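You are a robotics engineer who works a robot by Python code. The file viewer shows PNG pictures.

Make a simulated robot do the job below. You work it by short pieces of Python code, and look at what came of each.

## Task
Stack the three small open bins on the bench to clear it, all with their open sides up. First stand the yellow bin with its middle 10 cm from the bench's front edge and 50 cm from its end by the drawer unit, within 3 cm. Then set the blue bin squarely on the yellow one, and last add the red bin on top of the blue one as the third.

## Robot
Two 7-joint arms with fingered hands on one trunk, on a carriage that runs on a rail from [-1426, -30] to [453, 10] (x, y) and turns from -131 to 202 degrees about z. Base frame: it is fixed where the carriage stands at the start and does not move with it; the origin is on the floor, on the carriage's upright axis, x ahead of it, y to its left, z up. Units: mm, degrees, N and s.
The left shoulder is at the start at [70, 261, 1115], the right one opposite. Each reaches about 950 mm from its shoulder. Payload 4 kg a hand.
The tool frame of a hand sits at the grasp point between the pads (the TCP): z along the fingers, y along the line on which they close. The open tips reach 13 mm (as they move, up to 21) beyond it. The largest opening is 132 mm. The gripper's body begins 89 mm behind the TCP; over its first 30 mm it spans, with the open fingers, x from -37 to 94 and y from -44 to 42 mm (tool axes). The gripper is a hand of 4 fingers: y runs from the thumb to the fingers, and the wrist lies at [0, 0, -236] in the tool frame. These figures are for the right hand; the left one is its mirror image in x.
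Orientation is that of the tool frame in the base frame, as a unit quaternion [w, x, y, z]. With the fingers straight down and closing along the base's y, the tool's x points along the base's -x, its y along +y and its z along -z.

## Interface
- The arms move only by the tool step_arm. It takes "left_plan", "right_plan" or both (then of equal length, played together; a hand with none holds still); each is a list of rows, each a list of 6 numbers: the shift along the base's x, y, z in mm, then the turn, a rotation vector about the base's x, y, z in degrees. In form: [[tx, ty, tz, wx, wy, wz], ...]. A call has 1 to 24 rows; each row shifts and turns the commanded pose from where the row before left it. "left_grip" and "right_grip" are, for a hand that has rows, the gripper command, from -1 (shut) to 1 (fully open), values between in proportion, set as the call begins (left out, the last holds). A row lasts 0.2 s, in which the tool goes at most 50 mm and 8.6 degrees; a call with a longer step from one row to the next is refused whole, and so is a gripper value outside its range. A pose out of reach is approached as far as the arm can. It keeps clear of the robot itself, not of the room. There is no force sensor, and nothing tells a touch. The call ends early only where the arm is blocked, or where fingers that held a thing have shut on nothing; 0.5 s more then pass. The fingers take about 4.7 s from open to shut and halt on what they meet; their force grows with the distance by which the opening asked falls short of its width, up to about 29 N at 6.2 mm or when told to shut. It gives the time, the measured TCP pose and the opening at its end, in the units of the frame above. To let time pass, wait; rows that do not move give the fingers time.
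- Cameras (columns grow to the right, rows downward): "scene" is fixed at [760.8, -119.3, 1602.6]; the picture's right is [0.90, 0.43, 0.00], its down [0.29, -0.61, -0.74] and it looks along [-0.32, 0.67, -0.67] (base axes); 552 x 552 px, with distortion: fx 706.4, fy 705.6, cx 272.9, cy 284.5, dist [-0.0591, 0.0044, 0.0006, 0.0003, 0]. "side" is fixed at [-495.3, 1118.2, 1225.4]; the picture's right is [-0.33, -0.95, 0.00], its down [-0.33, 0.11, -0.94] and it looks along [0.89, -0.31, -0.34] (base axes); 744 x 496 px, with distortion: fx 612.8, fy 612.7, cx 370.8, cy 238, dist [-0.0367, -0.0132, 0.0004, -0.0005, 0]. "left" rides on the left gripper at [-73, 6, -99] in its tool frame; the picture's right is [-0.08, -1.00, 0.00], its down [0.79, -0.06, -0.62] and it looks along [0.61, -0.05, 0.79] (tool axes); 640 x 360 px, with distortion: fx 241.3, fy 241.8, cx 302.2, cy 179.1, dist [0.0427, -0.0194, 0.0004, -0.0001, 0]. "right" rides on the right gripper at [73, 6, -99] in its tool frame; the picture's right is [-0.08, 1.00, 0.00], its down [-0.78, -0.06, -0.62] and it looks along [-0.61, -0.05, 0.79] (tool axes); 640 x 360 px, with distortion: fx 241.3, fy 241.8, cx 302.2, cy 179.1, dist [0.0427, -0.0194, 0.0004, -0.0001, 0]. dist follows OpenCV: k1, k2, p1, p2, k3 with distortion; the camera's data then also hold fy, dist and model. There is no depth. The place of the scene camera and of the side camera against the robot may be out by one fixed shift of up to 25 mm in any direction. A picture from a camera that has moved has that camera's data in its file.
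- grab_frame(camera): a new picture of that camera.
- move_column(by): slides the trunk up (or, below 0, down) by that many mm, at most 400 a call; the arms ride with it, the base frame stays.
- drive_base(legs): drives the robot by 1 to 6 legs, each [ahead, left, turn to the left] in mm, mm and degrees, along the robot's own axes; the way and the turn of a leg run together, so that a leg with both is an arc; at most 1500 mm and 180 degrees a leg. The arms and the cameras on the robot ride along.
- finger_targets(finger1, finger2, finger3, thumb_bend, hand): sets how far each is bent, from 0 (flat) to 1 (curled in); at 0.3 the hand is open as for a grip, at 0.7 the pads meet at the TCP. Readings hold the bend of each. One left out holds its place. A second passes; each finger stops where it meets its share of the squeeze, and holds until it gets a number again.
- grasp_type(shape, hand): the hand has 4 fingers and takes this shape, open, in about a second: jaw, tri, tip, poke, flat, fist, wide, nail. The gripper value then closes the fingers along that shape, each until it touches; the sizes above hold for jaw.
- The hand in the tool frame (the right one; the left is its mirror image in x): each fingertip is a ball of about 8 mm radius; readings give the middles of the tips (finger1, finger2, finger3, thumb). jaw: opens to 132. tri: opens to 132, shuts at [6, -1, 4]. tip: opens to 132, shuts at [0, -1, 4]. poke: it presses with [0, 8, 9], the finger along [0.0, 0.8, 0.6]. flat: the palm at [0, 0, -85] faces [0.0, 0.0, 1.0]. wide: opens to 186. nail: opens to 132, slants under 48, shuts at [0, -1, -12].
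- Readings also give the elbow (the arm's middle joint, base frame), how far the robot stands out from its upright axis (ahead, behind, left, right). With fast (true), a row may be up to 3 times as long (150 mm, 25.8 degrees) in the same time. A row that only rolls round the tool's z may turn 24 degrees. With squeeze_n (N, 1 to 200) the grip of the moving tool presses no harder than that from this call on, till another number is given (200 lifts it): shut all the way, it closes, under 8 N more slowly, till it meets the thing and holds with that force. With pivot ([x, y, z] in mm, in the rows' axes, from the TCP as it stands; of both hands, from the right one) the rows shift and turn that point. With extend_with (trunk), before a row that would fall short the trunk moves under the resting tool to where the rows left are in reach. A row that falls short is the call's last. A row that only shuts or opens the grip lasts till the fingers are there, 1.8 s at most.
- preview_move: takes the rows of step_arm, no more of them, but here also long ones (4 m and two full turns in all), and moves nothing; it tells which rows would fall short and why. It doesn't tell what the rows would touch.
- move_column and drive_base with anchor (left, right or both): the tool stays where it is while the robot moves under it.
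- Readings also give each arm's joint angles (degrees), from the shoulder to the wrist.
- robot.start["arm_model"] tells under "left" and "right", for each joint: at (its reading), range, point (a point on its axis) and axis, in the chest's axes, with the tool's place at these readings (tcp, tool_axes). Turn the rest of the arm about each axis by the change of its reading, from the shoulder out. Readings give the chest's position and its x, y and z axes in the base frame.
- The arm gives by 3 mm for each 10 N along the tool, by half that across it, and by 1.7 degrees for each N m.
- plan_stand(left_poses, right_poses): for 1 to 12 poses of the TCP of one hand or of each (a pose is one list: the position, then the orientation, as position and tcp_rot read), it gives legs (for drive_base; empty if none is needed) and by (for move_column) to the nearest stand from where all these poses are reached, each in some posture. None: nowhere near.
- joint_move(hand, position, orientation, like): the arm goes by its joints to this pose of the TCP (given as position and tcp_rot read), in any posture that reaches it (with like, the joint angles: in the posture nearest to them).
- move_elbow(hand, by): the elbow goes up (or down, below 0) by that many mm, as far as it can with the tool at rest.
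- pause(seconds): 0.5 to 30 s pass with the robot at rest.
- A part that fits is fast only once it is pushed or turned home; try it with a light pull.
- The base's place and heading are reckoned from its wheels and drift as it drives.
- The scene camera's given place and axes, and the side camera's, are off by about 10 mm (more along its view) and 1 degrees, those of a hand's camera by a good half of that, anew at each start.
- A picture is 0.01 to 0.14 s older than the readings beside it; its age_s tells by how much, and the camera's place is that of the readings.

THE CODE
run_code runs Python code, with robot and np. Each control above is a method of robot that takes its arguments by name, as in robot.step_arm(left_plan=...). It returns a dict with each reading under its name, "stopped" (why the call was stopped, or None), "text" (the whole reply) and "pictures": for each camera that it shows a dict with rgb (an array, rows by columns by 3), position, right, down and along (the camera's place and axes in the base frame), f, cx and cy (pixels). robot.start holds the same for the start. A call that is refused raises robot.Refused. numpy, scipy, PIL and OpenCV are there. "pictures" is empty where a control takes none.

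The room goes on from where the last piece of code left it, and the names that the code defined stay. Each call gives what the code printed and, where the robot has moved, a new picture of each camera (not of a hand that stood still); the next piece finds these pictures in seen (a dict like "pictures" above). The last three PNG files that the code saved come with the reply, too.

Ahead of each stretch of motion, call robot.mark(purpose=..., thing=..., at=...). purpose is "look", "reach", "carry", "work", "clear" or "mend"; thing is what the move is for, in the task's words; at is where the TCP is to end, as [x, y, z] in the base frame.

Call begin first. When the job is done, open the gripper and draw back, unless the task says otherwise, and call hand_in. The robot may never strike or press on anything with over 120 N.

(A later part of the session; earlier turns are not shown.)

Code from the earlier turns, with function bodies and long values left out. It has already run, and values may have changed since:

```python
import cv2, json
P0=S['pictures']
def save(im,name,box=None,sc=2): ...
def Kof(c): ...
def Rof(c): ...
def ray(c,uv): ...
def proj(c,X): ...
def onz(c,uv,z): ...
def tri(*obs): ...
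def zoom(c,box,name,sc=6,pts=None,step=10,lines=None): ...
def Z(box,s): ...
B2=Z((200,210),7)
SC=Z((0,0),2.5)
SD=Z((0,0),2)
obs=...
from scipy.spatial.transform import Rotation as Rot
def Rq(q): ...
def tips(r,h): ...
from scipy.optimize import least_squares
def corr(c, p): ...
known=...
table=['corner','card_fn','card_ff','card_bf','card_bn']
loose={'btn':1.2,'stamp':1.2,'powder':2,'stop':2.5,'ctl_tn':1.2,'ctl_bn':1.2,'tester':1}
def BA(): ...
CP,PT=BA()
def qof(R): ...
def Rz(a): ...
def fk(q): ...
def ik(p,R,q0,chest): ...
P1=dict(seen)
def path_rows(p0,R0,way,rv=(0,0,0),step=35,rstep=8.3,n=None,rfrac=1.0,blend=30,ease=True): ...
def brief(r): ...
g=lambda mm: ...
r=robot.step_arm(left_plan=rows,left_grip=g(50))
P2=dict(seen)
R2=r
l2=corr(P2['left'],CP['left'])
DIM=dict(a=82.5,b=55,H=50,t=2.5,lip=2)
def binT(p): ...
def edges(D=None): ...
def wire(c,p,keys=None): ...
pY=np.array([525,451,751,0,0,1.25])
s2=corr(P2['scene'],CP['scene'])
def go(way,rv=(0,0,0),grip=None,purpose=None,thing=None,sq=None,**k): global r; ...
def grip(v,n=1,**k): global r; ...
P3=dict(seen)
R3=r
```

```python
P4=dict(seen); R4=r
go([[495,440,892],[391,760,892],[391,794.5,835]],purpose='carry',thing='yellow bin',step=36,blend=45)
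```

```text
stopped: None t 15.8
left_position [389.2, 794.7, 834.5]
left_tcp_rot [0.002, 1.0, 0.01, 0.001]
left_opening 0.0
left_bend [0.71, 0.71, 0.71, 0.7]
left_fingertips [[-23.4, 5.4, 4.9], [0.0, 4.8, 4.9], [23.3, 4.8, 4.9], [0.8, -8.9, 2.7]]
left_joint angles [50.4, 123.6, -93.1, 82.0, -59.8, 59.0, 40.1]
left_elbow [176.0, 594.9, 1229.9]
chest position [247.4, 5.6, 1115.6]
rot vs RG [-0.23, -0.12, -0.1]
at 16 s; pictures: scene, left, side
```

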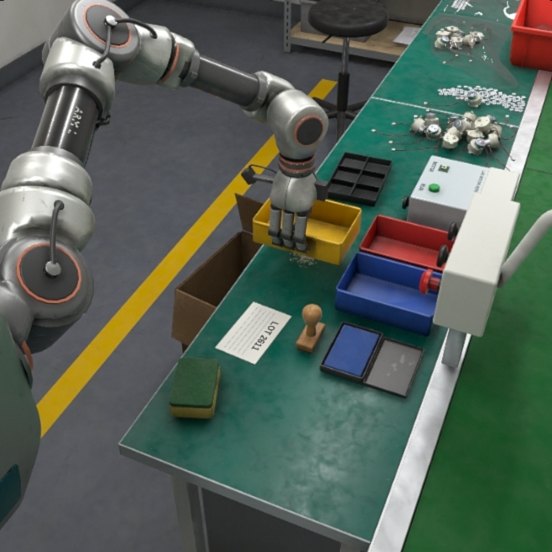

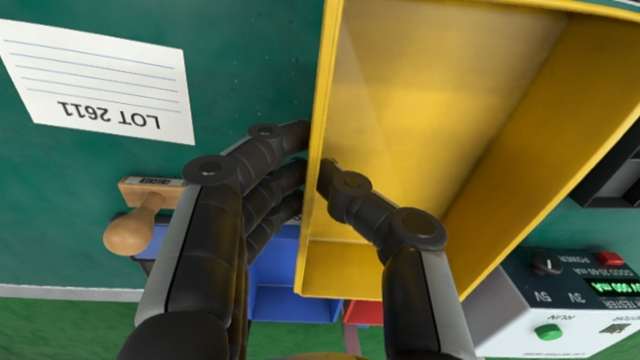

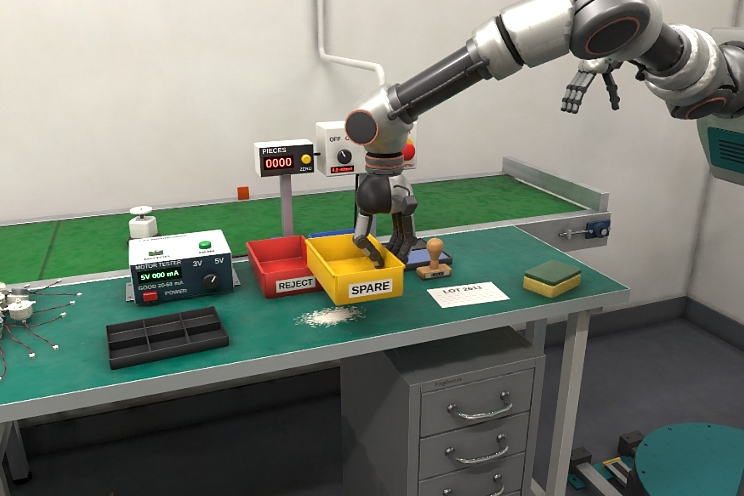

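```python
P5=dict(seen); R5=r
from scipy.ndimage import map_coordinates
from scipy.spatial import ConvexHull
DIM=dict(a=83.5,b=55,H=50,t=2.5,lip=2,rc=4.5)
def parts(D):
    a,b,H,lip,rc=[D[k] for k in('a','b','H','lip','rc')]; ring=[]
    for sx,sy,a0 in((1,1,0),(-1,1,90),(-1,-1,180),(1,-1,270)):
        for t in np.radians(a0+np.linspace(0,90,4)): ring.append([sx*(a-rc)+rc*np.cos(t),sy*(b-rc)+rc*np.sin(t)])
    body=np.array([p+[z] for p in ring for z in(0,H)])
    lp=np.array([[x,y,z] for x in(-a+4.5,a-4.5) for y in(-b-lip,b+lip) for z in(H-3,H)])
    return [body,lp]
def ideal(c,X):
    Y=(X-c['position'])@Rof(c).T; return Y[:,:2]/Y[:,2:]*c['f']
def undist(c,uv): return cv2.undistortPointsIter(np.array(uv,float).reshape(-1,1,2),Kof(c),np.array(c['dist'],float),None,None,(3,50,1e-9))[:,0]*c['f']
def redist(c,q): return cv2.projectPoints(np.c_[q/c['f'],np.ones(len(q))],np.zeros(3),np.zeros(3),Kof(c),np.array(c['dist'],float))[0][:,0]
def hulls(c,p,D):
    R,t=binT(p); out=[]
    for X in parts(D):
        q=ideal(c,X@R.T+t); out.append(q[ConvexHull(q).vertices])
    return out
def sdist(H,q):
    ds=[]
    for h in H:
        e=np.roll(h,-1,0)-h; n=np.c_[e[:,1],-e[:,0]]/np.linalg.norm(e,axis=1)[:,None]
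        ds.append((q@n.T-(h*n).sum(1)).max(1))
    return np.min(ds,0)
def iscol(v,col):
    R,G,B=v
    if col=='Y': return R>55 and .55*R<G<1.05*R and B<.55*G
    if col=='B': return B>35 and B>1.3*G and B>1.35*R
    if col=='R': return R>45 and G<.55*R and B<.55*R
def detect(c,p,col,rng=3,D=None,notout=()):
    H=hulls(c,p,D or DIM); im=c['rgb'].astype(float); hh,ww=im.shape[:2]; out=[]
    ts=np.arange(-rng-2.5,rng+2.51,.25)
    for h in H:
        for A,B in zip(h,np.roll(h,-1,0)):
            L=np.linalg.norm(B-A)
            if L<6: continue
            q=A+np.outer(np.arange(2,L-2,2. if c['f']>400 else 4.)/L,B-A); n=np.array([B[1]-A[1],A[0]-B[0]])/L
            q=q[(sdist(H,q)>-1e-6)&(np.linalg.norm(q,axis=1)<1.65*c['f'])]
            if not len(q): continue
            for u in redist(c,q):
                s=u+np.outer(ts,n)
                if s.min()<0 or s[:,0].max()>ww-1 or s[:,1].max()>hh-1: continue
                v=np.stack([map_coordinates(im[...,k],[s[:,1],s[:,0]],order=1) for k in range(3)],1)
                m=np.array([iscol(x,col) for x in v]); idx=[i for i in range(9,len(ts)-10) if m[i] and not m[i+1]]
                if not idx: continue
                i=min(idx,key=lambda i:abs(ts[i])); ci,co=v[i-7],v[i+9]
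                if not m[i-7] or m[i+9] or any(iscol(co,k) for k in notout): continue
                d=ci-co
                if np.linalg.norm(d)<25: continue
                al=np.clip((v[i-7:i+10]-co)@d/(d@d),0,1); t=ts[i-7]+.25*(al.sum()-.5)
                out.append(u+t*n)
    return np.array(out).reshape(-1,2)
def cam(P,n): return corr(P[n],CP[n])
def fit(views,p,col,free=(0,1,2,3,4,5),notout=(),rngs=(6,3,2),quiet=False):
    p=np.array(p,float); free=list(free)
    for rng in rngs:
        det=[detect(c,p,col,rng*(1 if c['f']>400 else 1.6),notout=notout) for c in views]
        U=[undist(c,d) if len(d) else np.zeros((0,2)) for c,d in zip(views,det)]
        def res(x):
            q=p.copy(); q[free]=x; return np.concatenate([sdist(hulls(c,q,DIM),u) for c,u in zip(views,U)])
        s=least_squares(res,p[free],loss='cauchy',f_scale=.5 if rng<5 else 1.5); p[free]=s.x
    if not quiet: print(col,np.round(p,2).tolist(),[(len(u),round(float(np.median(np.abs(sdist(hulls(c,p,DIM),u)))),2)) for c,u in zip(views,U) if len(u)])
    return p,det
def V(P,ns='scene side left'): return [(n,P[n]) for n in ns.split()]
def CV(vs): return [corr(c,CP[n]) for n,c in vs]
SETS=[dict(col='Y',v=V(P0,'scene side')+V(P1,'left')+V(P2,'left'),p=[524,450,751,0,0,1.25],flat=True),
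dict(col='Y',v=V(P4),p=[525,450,804,-1,0,1.25],flat=False),
dict(col='Y',v=V(P5),p=[388,850,806,-1,0,1.25],flat=False),
dict(col='B',v=V(P0,'scene side')+V(P1,'left')+V(P5,'left'),p=[571.5,802.7,751,0,0,1.25],flat=True),
dict(col='R',v=V(P0,'scene side'),p=[569,926,751,0,0,1.25],flat=True)]
for s in SETS: s['p'],s['det']=fit(CV(s['v']),s['p'],s['col'])
for c,d,n,b,k in zip(CV(SETS[2]['v']),SETS[2]['det'],'abc',[(240,180,380,280),(290,220,420,320),(280,0,640,320)],[7,8,3]): zoom(c,b,n+'.png',k,pts=d)
```

```text
Y [525.83, 449.63, 751.21, 0.95, -0.08, 1.27] [(143, 0.93), (92, 0.18), (77, 1.54), (115, 0.15)]
Y [523.99, 449.99, 805.19, -1.94, 0.09, 1.35] [(103, 0.9), (100, 0.7), (156, 0.22)]
Y [388.84, 849.96, 807.95, -0.67, 0.27, 1.16] [(108, 0.4), (120, 0.86), (146, 0.19)]
B [572.7, 801.97, 751.22, 0.36, -0.04, 1.14] [(69, 0.13), (81, 0.2), (24, 1.01), (30, 1.43)]
R [569.45, 925.99, 752.05, 0.12, 0.19, 0.9] [(58, 0.23), (93, 0.13)]
at 16 s; pictures: a.png, b.png, c.png
```

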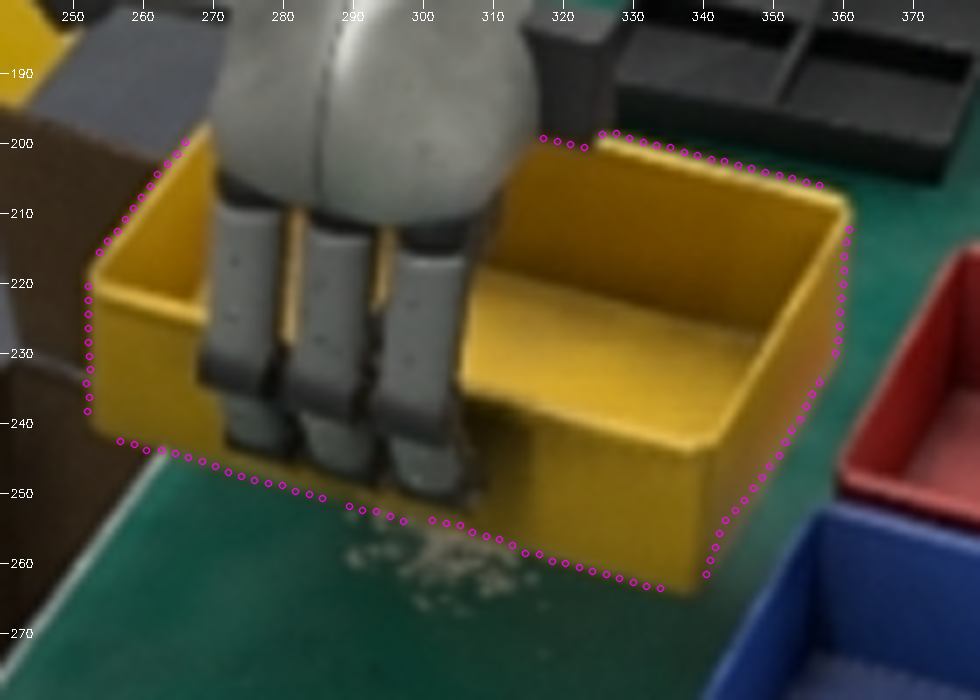

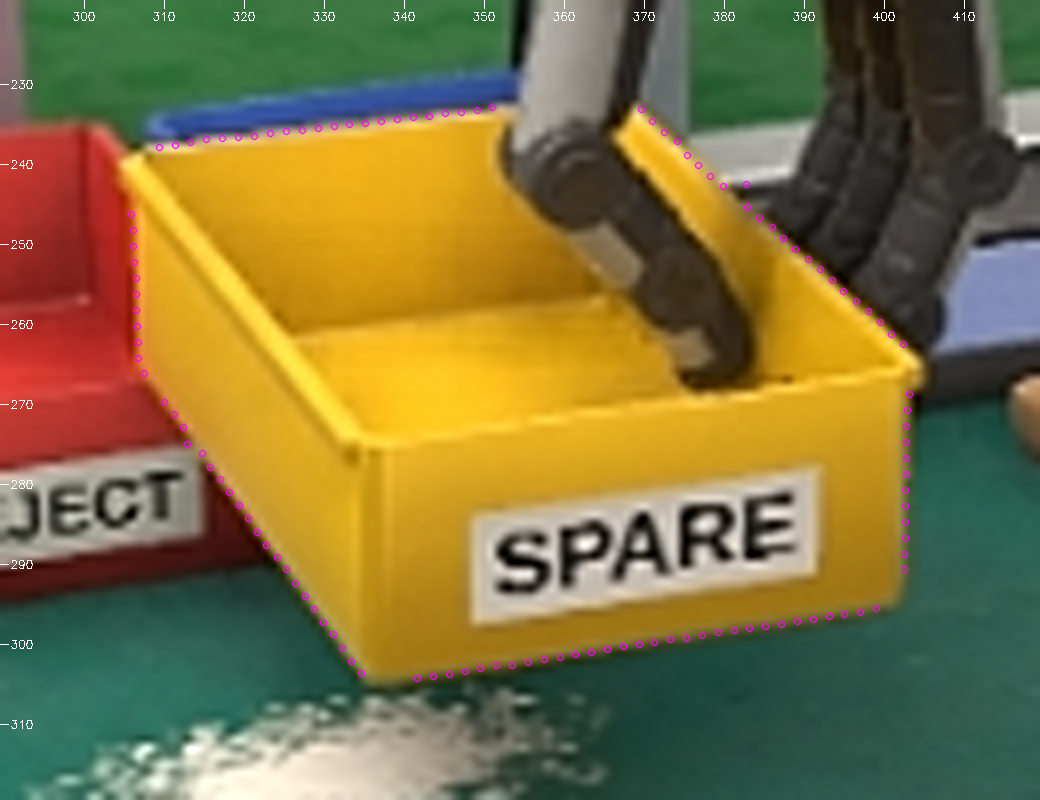

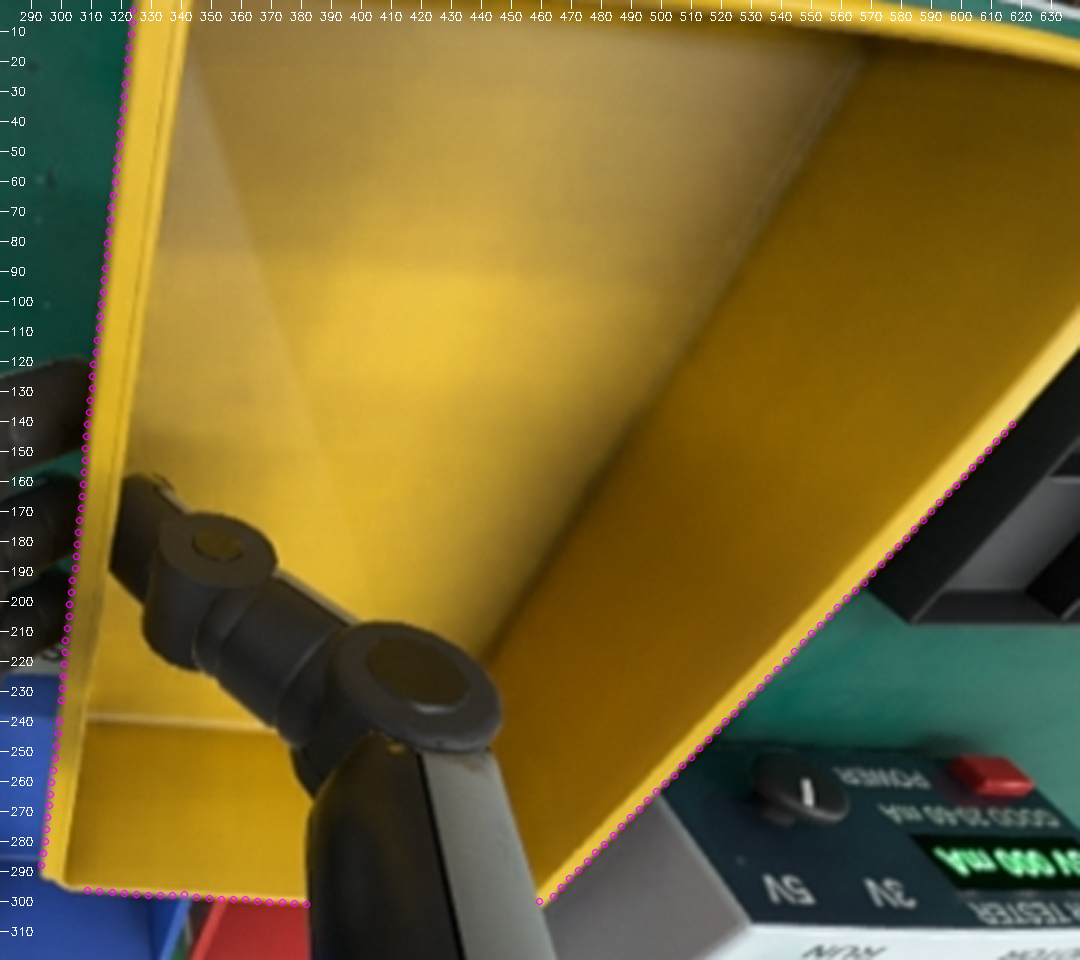

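```python
A4=Z((160,0),5)
PO={k:[(n,P0[n],uv) for n,uv in obs[k].items() if n!='left'] for k in table+['btn','tester','ctl_tn','ctl_bn']}
PO['card_bn']+=[('left',P1['left'],A4(360,724)),('left',P5['left'],(194.8,145))]
PO['card_fn']+=[('left',P1['left'],A4(364,892)),('left',P5['left'],(182.3,49.3))]
PO['card_bf']+=[('left',P5['left'],(33.3,122.2))]
def joint():
    global CP,DIM,ZT,HE,PTS
    cams=['scene','side','left']
    hv=[]
    for s in SETS:
        s['U']=[undist(c,detect(corr(c,CP[n]),s['p'],s['col'],3 if n!='left' else 4,notout=s.get('notout',()))) for n,c in s['v']]
        for n,c in s['v']:
            if n=='left' and id(c) not in hv: hv.append(id(c))
    names=list(PO); i0=23; i1=i0+6*len(SETS); i2=i1+6*len(hv)
    x0=np.concatenate([CP[n] for n in cams]+[[DIM[k] for k in('a','b','H','lip')],[751]]+[s['p'] for s in SETS]+[np.zeros(6*len(hv))]+[PT[k] for k in names])
    rob=lambda e,s:np.sign(e)*np.sqrt(np.log1p((e/s)**2))
    def res(x):
        cp={n:x[6*i:6*i+6] for i,n in enumerate(cams)}; D=dict(DIM,a=x[18],b=x[19],H=x[20],lip=x[21]); cache={}
        def C(n,c):
            if id(c) not in cache:
                cache[id(c)]=corr(c,cp[n]+(x[i1+6*hv.index(id(c)):][:6] if id(c) in hv else 0))
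            return cache[id(c)]
        r=[cp[n]/([13,13,16,.8,.8,.8] if n!='left' else [4,4,6,.5,.5,.5]) for n in cams]
        r.append((x[i1:i2].reshape(-1,6)/[.8,.8,.8,.12,.12,.12]).ravel())
        for n,c,X,uv,s in known: r.append((proj(C(n,c),X)[0]-uv)/(s if n=='left' else 2))
        for j,s in enumerate(SETS):
            p=x[i0+6*j:][:6]
            if s['flat']: r.append(np.array([(p[2]-x[22])/.2,p[3]/.05,p[4]/.05]))
            for (n,c),u in zip(s['v'],s['U']): r.append(.4*rob(sdist(hulls(C(n,c),p,D),u),.4))
        for j,k in enumerate(names):
            X=x[i2+3*j:][:3]
            for n,c,uv in PO[k]: r.append((proj(C(n,c),X)[0]-uv)/loose.get(k,.5))
            if k in table: r.append([(X[2]-x[22])/.5])
        return np.concatenate(r)
    s=least_squares(res,x0,x_scale='jac',max_nfev=25); x=s.x
    CP={n:x[6*i:6*i+6] for i,n in enumerate(cams)}; DIM=dict(DIM,a=x[18],b=x[19],H=x[20],lip=x[21]); ZT=x[22]
    print(round(2*s.cost,1),{k:np.round(v,2).tolist() for k,v in CP.items()},{k:round(float(v),2) for k,v in DIM.items()},round(ZT,2))
    for j,t in enumerate(SETS): t['p']=x[i0+6*j:][:6]; print(t['col'],np.round(t['p'],2).tolist())
    HE=x[i1:i2].reshape(-1,6); print(np.round(HE,2).tolist())
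    PTS={k:x[i2+3*j:][:3] for j,k in enumerate(names)}; print('corner',PTS['corner'],PTS['ctl_bn'])
joint()
def bench(p):
    c=PTS['corner']; e=(onz(cam(P0,'scene'),B2(608,0),ZT)+onz(cam(P0,'side'),SD(0,811),ZT))/2-c; e=e[:2]/np.linalg.norm(e[:2])
    d=np.array(p[:2])-c[:2]; return round(float(d@[e[1],-e[0]]),1),round(float(d@e),1),round(float(np.degrees(np.arctan2(-e[0],e[1]))),2)
print(bench(SETS[2]['p']))
def inhand(p,r):
    Rt=Rq(r['left_tcp_rot'])@np.diag([1,-1,-1]); R,t=binT(p)
    return np.round(np.r_[Rt.T@(t-r['left_position']),np.degrees(Rot.from_matrix(Rt.T@R).as_rotvec())],2).tolist()
for P,rr in((P3,R3),(P4,R4),(P5,R5)):
    p,_=fit(CV(V(P)),np.r_[np.array(rr['left_position'])+[-1,55.5,-27],0,0,1.2],'Y'); print(inhand(p,rr))
```

```text
45782.3 {'scene': [-194.93, 86.72, 159.13, 8.25, 13.68, 5.32], 'side': [-151.43, 19.24, 110.47, 4.87, 7.67, 8.12], 'left': [-4.82, 22.91, 4.2, 17.52, -1.6, -27.89]} {'a': 72.44, 'b': 28.74, 'H': 59.14, 't': 2.5, 'lip': 48.53, 'rc': 4.5} 793.51
Y [497.55, 435.21, 793.52, 0.0, 0.0, -4.94]
Y [477.94, 464.48, 817.78, 9.95, 24.41, 15.8]
Y [407.83, 868.95, 843.59, 18.37, 20.58, 4.18]
B [596.65, 765.63, 793.53, 0.0, 0.0, -10.35]
R [695.65, 894.71, 793.56, 0.0, 0.0, -11.73]
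[[-11.74, 11.09, -3.47, -1.12, -2.63, -0.72], [0.29, -0.16, -0.21, 0.01, 0.02, 0.0], [-0.17, 0.23, -0.2, 0.0, -0.01, -0.0], [-14.16, -3.22, 12.62, 2.13, 1.0, -2.39]]
corner [296.5 415.  787.1] [652.5 572.9 944.7]
(25.5, 466.7, -10.65)
Y [500.58, 449.59, 756.94, -2.75, 11.39, 1.08] [(31, 0.07), (14, 1.11), (15, 1.01)]
[-23.1, 55.3, -20.66, -2.52, 11.64, -0.04]
Y [512.46, 444.58, 804.75, -4.08, -9.47, 1.23] [(25, 1.12), (28, 0.29), (9, 3.32)]
[-12.53, 50.99, -27.09, -4.06, -9.2, 0.09]
Y [399.13, 855.54, 791.96, 8.76, -47.87, 15.99] [(7, 0.42), (19, 0.29), (13, 1.61)]
[11.06, 60.8, -42.32, 8.5, -47.85, 14.81]
at 16 s; pictures: none, as the robot has not moved
```

```python
CP={'scene':np.array([11.24,-2.93,2.11,.82,.54,.44]),'side':np.array([-10.31,8.31,8.63,.21,.3,.27]),'left':np.array([-4.13,-3.33,-9.02,.22,.2,.08])}
DIM=dict(a=83.5,b=55,H=50,t=2.5,lip=2,rc=4.5)
for s,p in zip(SETS,[[524.5,449.6,751.2,0,0,1.27],[524,450,805.2,-1.5,0,1.3],[388.5,850,807.9,-1,0,1.2],[572.7,802,751.2,0,0,1.14],[569.5,926,751.2,0,0,1]]): s['p']=np.array(p,float)
PO={k:[(n,P0[n],uv) for n,uv in obs[k].items() if n!='left'] for k in table+['btn','tester','ctl_tn','ctl_bn']}
PO['card_bn']+=[('left',P1['left'],A4(360,724)),('left',P5['left'],(33.3,122.2))]
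PO['card_fn']+=[('left',P1['left'],A4(364,892))]
PO['card_ff']+=[('left',P5['left'],(182.3,49.3))]
PO['card_bf']+=[('left',P5['left'],(194.8,145))]
print(proj(cam(P5,'left'),[PT[k] for k in('card_bn','card_ff','card_bf')]))
joint()
print(bench(SETS[2]['p']))
for P,rr in((P3,R3),(P4,R4),(P5,R5)):
    p,_=fit(CV(V(P)),np.r_[np.array(rr['left_position'])+[-1,55.5,-27],0,0,1.2],'Y'); print(inhand(p,rr))
zoom(cam(P5,'left'),(0,0,220,160),'a.png',5,pts=proj(cam(P5,'left'),[PTS[k] for k in('card_bn','card_ff','card_bf')]))
```

```text
[[ 32.7 126.2]
 [182.1  52. ]
 [194.4 148.1]]
132.1 {'scene': [13.86, -7.03, -4.29, 0.57, 0.41, 0.52], 'side': [-6.02, 7.12, 1.06, 0.04, 0.03, 0.26], 'left': [-3.82, -2.9, -8.68, 0.3, 0.26, -0.08]} {'a': 85.6, 'b': 54.7, 'H': 48.93, 't': 2.5, 'lip': 3.4, 'rc': 4.5} 749.28
Y [524.82, 450.8, 749.43, 0.01, 0.01, 1.32]
Y [525.71, 450.45, 804.31, 0.13, 0.17, 1.38]
Y [389.82, 851.05, 807.58, 0.69, 0.3, 1.41]
B [573.11, 803.05, 749.24, 0.0, -0.01, 1.33]
R [571.56, 927.88, 749.27, 0.0, 0.01, 1.12]
[[0.55, 0.13, -0.05, -0.03, 0.07, -0.05], [0.41, 0.45, 0.53, -0.03, -0.01, 0.02], [0.18, -0.42, -0.11, 0.03, 0.0, 0.03], [0.03, 0.43, -0.12, 0.01, 0.05, -0.0]]
corner [305.5 346.5 749.1] [678.  617.1 910.9]
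(95.2, 502.6, 1.25)
Y [524.58, 452.08, 749.59, 0.07, -0.03, 1.55] [(83, 0.39), (83, 0.58), (154, 0.15)]
[0.91, 57.33, -28.1, 0.18, 0.2, 0.4]
Y [526.14, 450.3, 804.49, 0.14, 0.13, 1.36] [(105, 0.36), (99, 0.13), (163, 0.17)]
[1.26, 56.44, -27.4, 0.26, 0.35, 0.22]
Y [389.61, 850.8, 807.3, 0.55, 0.33, 1.42] [(102, 0.3), (121, 0.21), (154, 0.12)]
[1.48, 56.19, -26.98, 0.78, 0.44, 0.28]
at 16 s; pictures: a.png
```

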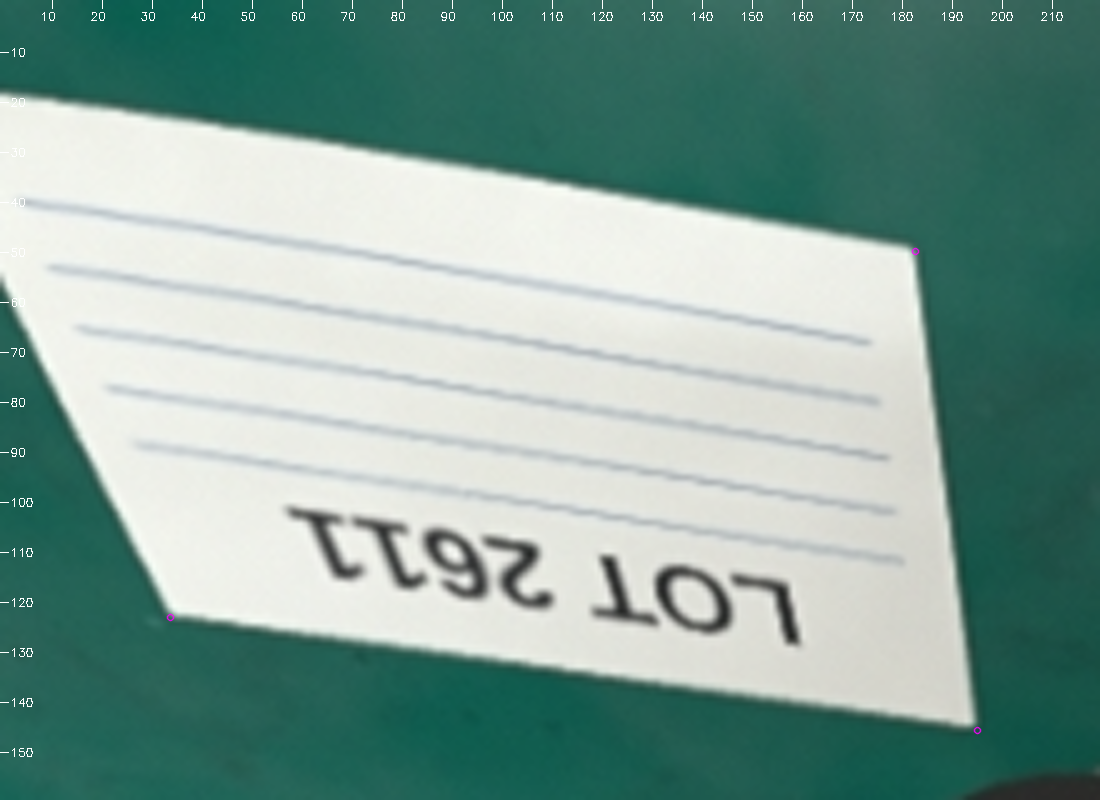

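```python
go([[387.7,793,776.5]],purpose='carry',thing='yellow bin',step=11)
def snap():
    return {n:robot.grab_frame(camera=n)['pictures'][n] for n in('scene','side','left')}
P6=snap(); R6=r
p,_=fit(CV(V(P6)),np.r_[np.array(r['left_position'])+[0,56,-27],0,0,1.3],'Y'); print(inhand(p,r),bench(p))
```

```text
stopped: None t 17.8
left_position [388.5, 792.7, 777.7]
left_tcp_rot [-0.001, 1.0, 0.009, 0.0]
left_opening 0.0
left_bend [0.71, 0.71, 0.71, 0.7]
left_fingertips [[-23.4, 5.4, 4.9], [0.0, 4.8, 4.9], [23.3, 4.8, 4.9], [0.8, -8.9, 2.7]]
left_joint angles [52.0, 119.1, -100.9, 80.7, -59.0, 51.7, 39.7]
left_elbow [192.9, 607.5, 1204.8]
chest position [247.6, 5.4, 1115.7]
rot vs RG [0.11, 0.0, -0.22]
Y [387.78, 849.97, 751.55, 0.35, 0.18, 1.34] [(62, 0.5), (121, 0.35), (159, 0.14)]
[0.31, 57.22, -26.26, 0.24, 0.17, 0.31] (93.2, 501.6, 1.25)
at 18 s; pictures: scene, left, side
```

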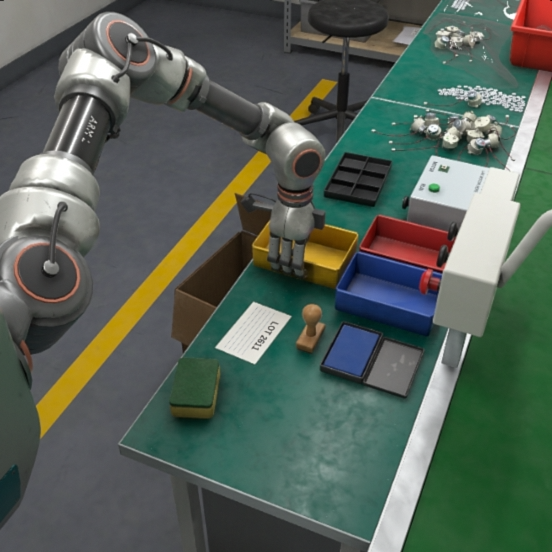

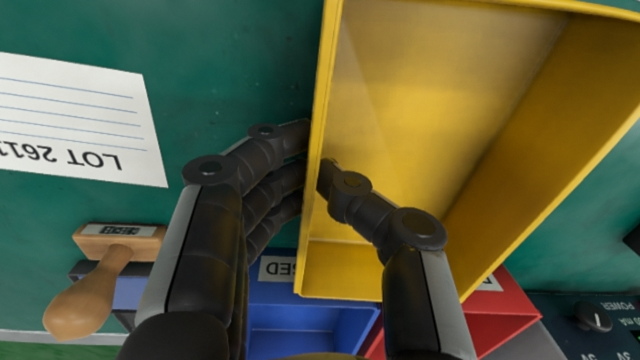

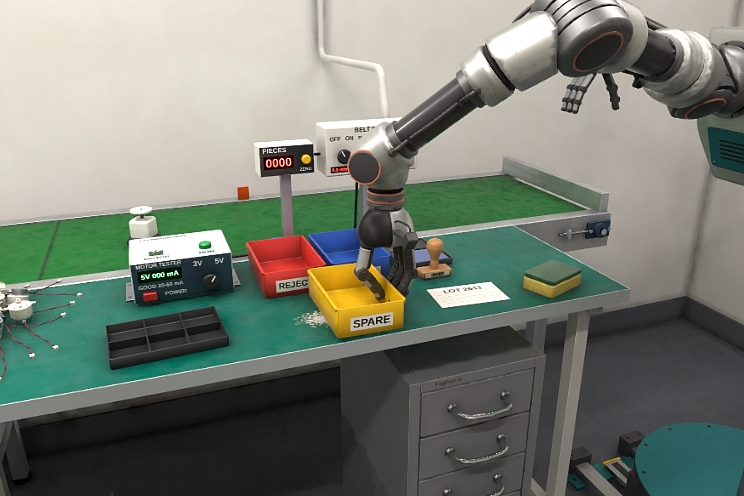

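```python
r=robot.step_arm(left_plan=[[0,0,-1.5,0,0,0]]); print(r['left_position'])
robot.mark(purpose='clear',thing='yellow bin',at=[388,793,835])
grip(g(30))
P7=snap(); R7=r
pY,_=fit(CV(V(P7)),p,'Y'); print(inhand(pY,r),bench(pY))
s0,d0=cam(P0,'scene'),cam(P0,'side')
for a,b in(((1107,640),(750,308)),((1131,580),(688,313)),((1062,705),(815,302)),((1226,420),(521,293)),((1188,480),(648,253))): print(tri((s0,SC(*a)),(d0,SD(*b))))
print('pad',onz(s0,SC(858,805),763),onz(s0,SC(957,832),763),onz(s0,SC(1060,873),755))
s5,d5=cam(P5,'scene'),cam(P5,'side')
print('ring',tri((s5,(311,131)),(d5,(361,127)))[0]-R5['left_position'])
o,d=ray(cam(P2,'scene'),(311.5,366)); print('side box',o+d*(R2['left_position'][1]-o[1])/d[1]-R2['left_position'])
for uv in((191,342),(203,355.5)):
    o,d=ray(cam(P2,'scene'),uv); print('camera',o+d*(R2['left_position'][1]-18-o[1])/d[1]-R2['left_position'])
```

```text
[388.5, 792.8, 777.5]
stopped: None t 19.4
left_position [388.4, 794.4, 775.8]
left_tcp_rot [-0.001, 1.0, 0.009, -0.001]
left_opening 29.6
left_bend [0.61, 0.61, 0.61, 0.6]
left_fingertips [[-22.3, 22.8, 4.7], [0.0, 22.7, 5.8], [22.5, 23.3, 5.3], [0.0, -24.9, 3.4]]
left_joint angles [52.0, 119.0, -101.0, 80.7, -59.1, 51.5, 39.8]
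left_elbow [191.6, 605.9, 1204.3]
chest position [247.2, 6.4, 1115.5]
rot vs RG [0.11, 0.12, -0.22]
Y [388.56, 850.11, 749.46, -0.49, -0.03, 1.2] [(56, 0.4), (118, 0.63), (152, 0.17)]
[1.21, 55.65, -26.45, -0.61, -0.14, 0.17] (93.9, 501.7, 1.25)
(array([659.5, 715.8, 952.4]), [0.5851435440141761, 0.5851435440138844])
(array([658.1, 781.2, 951.8]), [0.39600180440887717, 0.3960018044088772])
(array([651.9, 647.3, 954.5]), [0.18287361809184774, 0.18287361809167454])
(array([677.2, 942.6, 979.8]), [0.638920955519736, 0.6389209555196738])
(array([ 675.1,  815.5, 1010.3]), [1.2099608541897902, 1.2099608541894764])
pad [518.9 710.  763. ] [588.2 713.9 763. ] [660.5 714.2 755. ]
ring [ 16.8  28.7 214.7]
side box [ 57.5   0.  137.4]
camera [-92.8 -18.  128. ]
camera [-77.5 -18.  110.9]
at 19 s; pictures: scene, left, side
```

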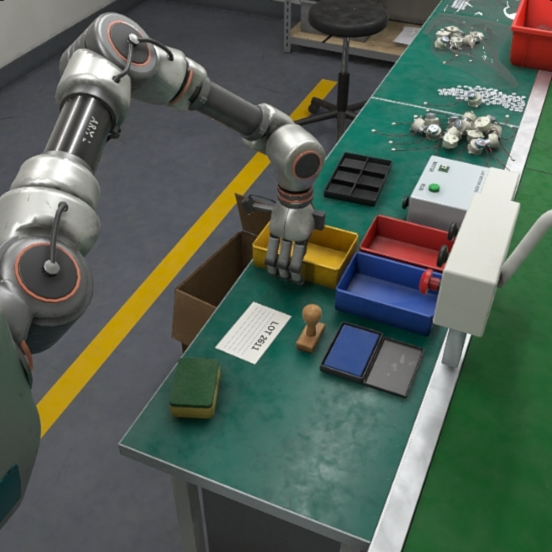

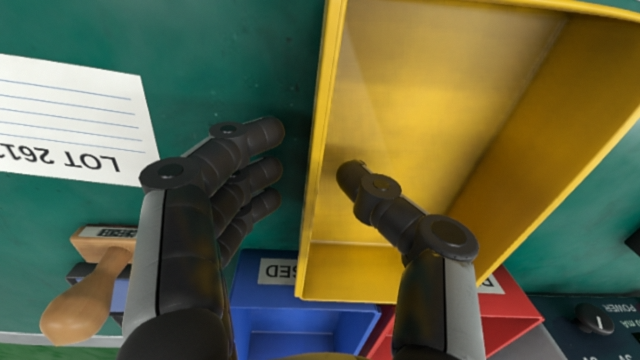

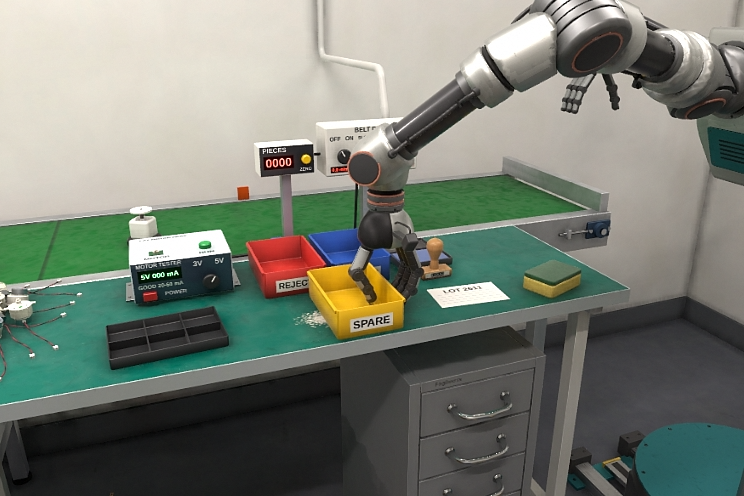

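```python
go([[388.4,794.4,845],[540,750,845],[567,746.5,825]],purpose='reach',thing='blue bin',step=28,blend=22)
P8=snap(); R8=r
pB,_=fit(CV(V(P8,'left')+V(P0,'scene side')),SETS[3]['p'],'B',free=(0,1,5))
pB,d=fit(CV(V(P8,'left')),SETS[3]['p'],'B',free=(0,1,5))
pY,_=fit(CV(V(P8,'scene side')),np.r_[pY[:2],ZT,0,0,1.2],'Y')
```

```text
stopped: None t 22.1
left_position [568.1, 746.0, 825.9]
left_tcp_rot [-0.001, 1.0, 0.01, -0.002]
left_opening 30.3
left_bend [0.61, 0.61, 0.61, 0.6]
left_fingertips [[-22.3, 22.8, 4.7], [0.0, 22.7, 5.8], [22.5, 23.3, 5.3], [0.0, -24.9, 3.4]]
left_joint angles [37.6, 106.0, -65.9, 79.1, -71.1, 66.8, 63.2]
left_elbow [276.4, 631.0, 1183.2]
chest position [247.3, 6.3, 1116.0]
rot vs RG [0.11, 0.23, -0.1]
B [572.14, 804.29, 749.24, 0.0, -0.01, 1.44] [(153, 0.24), (72, 0.48), (79, 0.23)]
B [572.13, 804.35, 749.24, 0.0, -0.01, 1.46] [(153, 0.24)]
Y [388.82, 849.6, 750.43, -0.24, 0.32, 1.4] [(98, 0.24), (126, 0.17)]
at 22 s; pictures: scene, left, side
```

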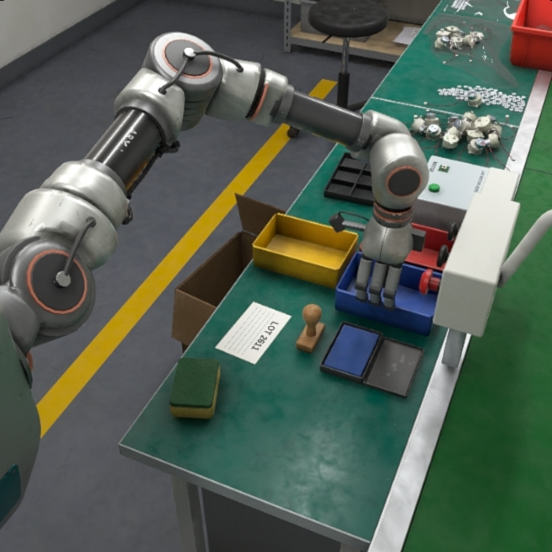

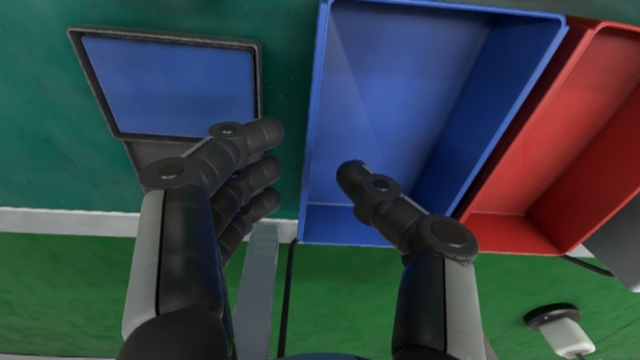

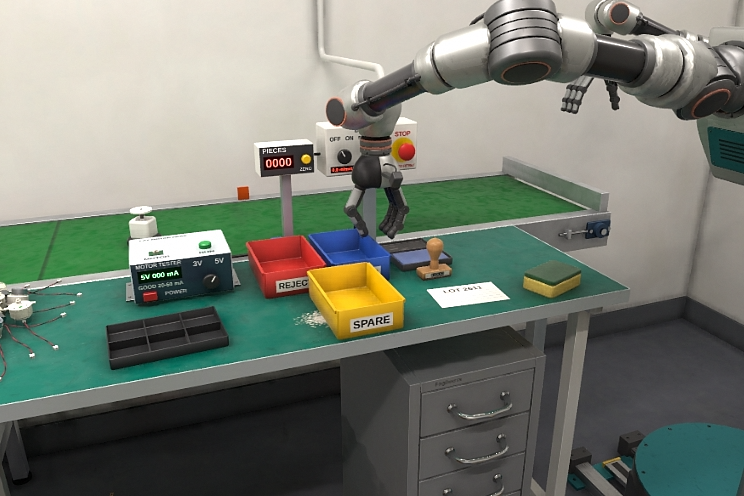

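```python
go([[568,747.3,780]],purpose='reach',thing='blue bin',step=16,grip=g(24))
grip(-1)
```

```text
stopped: None t 23.5
left_position [566.0, 747.5, 778.8]
left_tcp_rot [-0.001, 1.0, 0.01, -0.001]
left_opening 24.1
left_bend [0.63, 0.63, 0.63, 0.63]
left_fingertips [[-23.3, 20.2, 4.4], [0.0, 19.6, 4.5], [23.2, 19.6, 4.9], [-0.2, -20.3, 3.2]]
left_joint angles [36.0, 103.0, -70.1, 77.3, -70.3, 60.9, 62.3]
left_elbow [293.1, 633.0, 1166.4]
chest position [247.3, 6.4, 1116.0]
rot vs RG [0.11, 0.12, -0.1]
stopped: None t 25.0
left_position [566.1, 747.6, 778.5]
left_tcp_rot [-0.001, 1.0, 0.01, -0.001]
left_opening 0.2
left_bend [0.71, 0.71, 0.71, 0.69]
left_fingertips [[-22.2, 6.0, 4.0], [0.9, 4.9, 4.7], [23.7, 4.5, 4.2], [-0.7, -9.8, 2.9]]
left_joint angles [36.0, 103.0, -70.1, 77.3, -70.3, 60.9, 62.3]
left_elbow [293.1, 633.0, 1166.4]
chest position [247.3, 6.5, 1116.0]
rot vs RG [0.11, 0.12, -0.1]
at 25 s; pictures: scene, left, side
```

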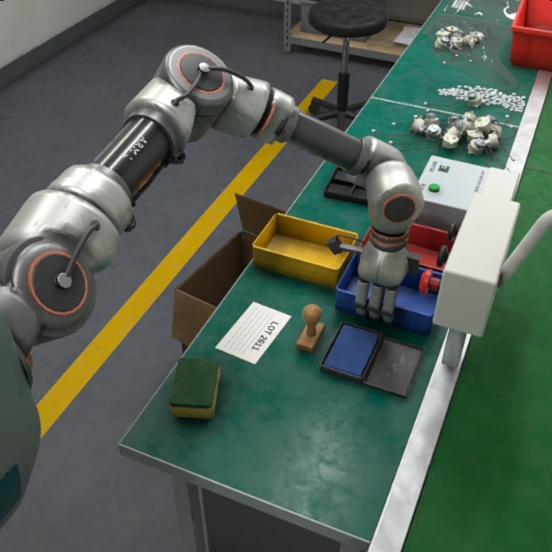

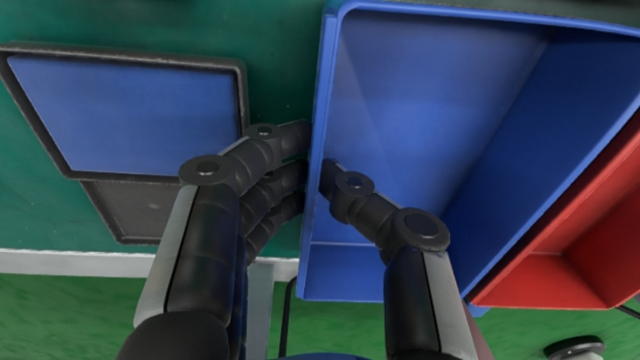

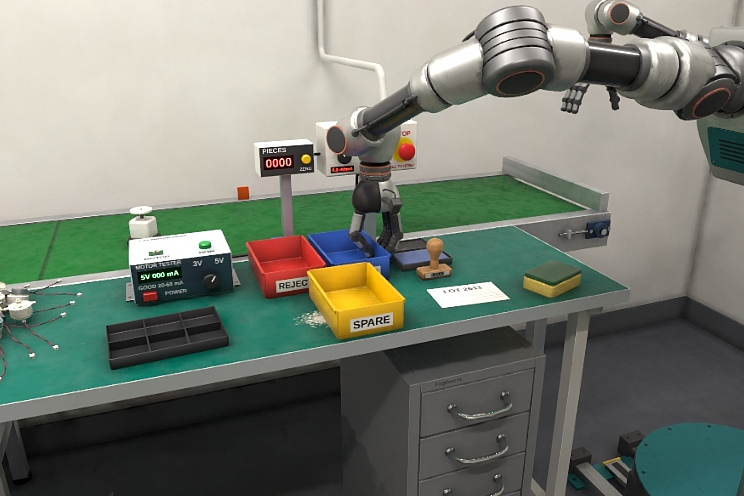

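```python
P9=snap(); R9=r
pB,_=fit(CV(V(P9,'left')),pB,'B',free=(0,1,5)); print(inhand(pB,r))
off=pB[:3]-r['left_position']; T=pY[:3]-off
go([[565,745,862],[T[0]+8,T[1]-2,862],[T[0],T[1],840]],purpose='carry',thing='blue bin',step=21,blend=20)
P10=snap(); R10=r
pB,d=fit(CV(V(P10)),np.r_[np.array(r['left_position'])+off,0,0,1.3],'B'); print(inhand(pB,r))
fit(CV(V(P10,'scene side')),pB,'B'); fit(CV(V(P10,'scene side')),pY,'Y',notout='B',rngs=(2,2),free=(0,1,5));
```

```text
B [571.99, 803.73, 749.24, 0.0, -0.01, 1.94] [(201, 0.22)]
[7.07, 55.94, -29.36, -0.12, -0.12, 0.79]
stopped: None t 28.6
left_position [384.4, 792.7, 840.2]
left_tcp_rot [0.0, 1.0, 0.01, -0.001]
left_opening 0.2
left_bend [0.71, 0.71, 0.71, 0.69]
left_fingertips [[-22.2, 6.0, 4.0], [0.9, 4.9, 4.7], [23.7, 4.5, 4.2], [0.2, -9.4, 2.5]]
left_joint angles [51.0, 124.6, -93.1, 82.7, -60.3, 59.4, 40.1]
left_elbow [170.7, 590.4, 1230.7]
chest position [247.2, 6.4, 1115.6]
rot vs RG [-0.0, 0.11, -0.1]
B [386.71, 849.94, 813.02, -0.24, 0.18, 2.19] [(89, 0.39), (119, 0.49), (195, 0.2)]
[3.5, 57.18, -27.17, -0.24, 0.07, 1.04]
B [387.87, 850.34, 813.8, 0.91, 0.29, 2.13] [(84, 0.16), (119, 0.12)]
Y [388.44, 849.51, 750.43, -0.24, 0.32, 1.45] [(74, 0.19), (78, 0.22)]
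at 29 s; pictures: scene, left, side
```

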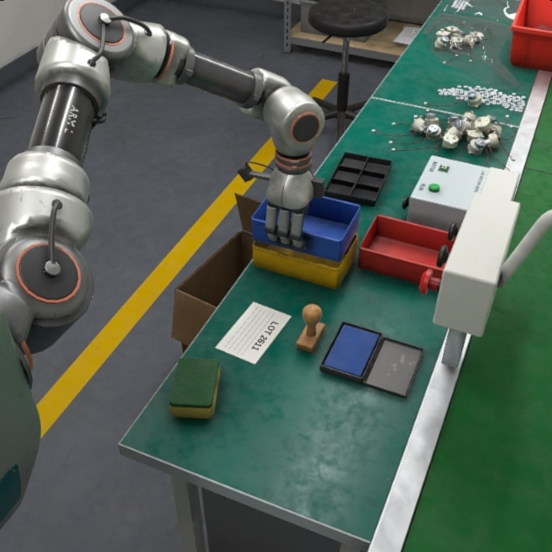

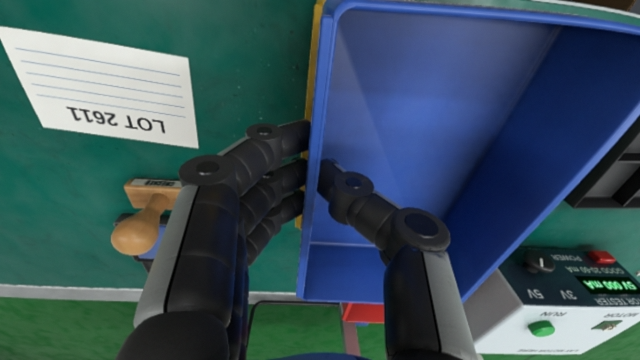

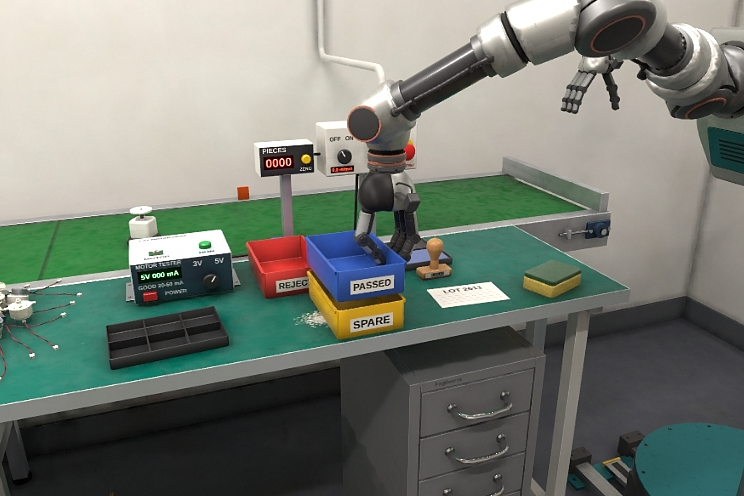

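```python
go([np.array(r['left_position'])+[.3,-.5,-13.6]],rv=(0,0,-.72),purpose='carry',thing='blue bin',n=5)
P11=snap(); R11=r
pB,d=fit(CV(V(P11)),np.r_[pY[:2],800,0,0,1.4],'B'); print(inhand(pB,r))
pB,_=fit(CV(V(P11,'scene side')),pB,'B'); fit(CV(V(P11,'scene side')),pY,'Y',notout='B',rngs=(2,2),free=(0,1,5));
zoom(P11['scene'],(240,185,380,300),'a.png',7); zoom(P11['side'],(290,225,420,350),'b.png',8)
```

```text
stopped: None t 29.9
left_position [384.8, 793.4, 827.3]
left_tcp_rot [0.0, 1.0, 0.006, 0.0]
left_opening 0.2
left_bend [0.71, 0.71, 0.71, 0.69]
left_fingertips [[-22.2, 6.0, 4.0], [0.9, 4.9, 4.7], [23.7, 4.5, 4.2], [0.2, -9.4, 2.5]]
left_joint angles [51.3, 123.7, -94.6, 82.6, -60.4, 58.1, 39.8]
left_elbow [173.0, 592.4, 1228.1]
chest position [247.3, 6.4, 1115.5]
rot vs RG [0.0, 0.0, -0.56]
B [387.35, 849.16, 800.86, 0.36, 0.02, 1.72] [(82, 0.39), (118, 0.43), (196, 0.16)]
[3.22, 55.72, -26.44, 0.36, 0.02, 1.03]
B [388.63, 848.85, 801.28, 0.66, -0.22, 1.54] [(79, 0.2), (121, 0.19)]
Y [388.56, 849.5, 750.43, -0.24, 0.32, 1.47] [(70, 0.15), (76, 0.2)]
at 30 s; pictures: scene, left, side, a.png, b.png
```

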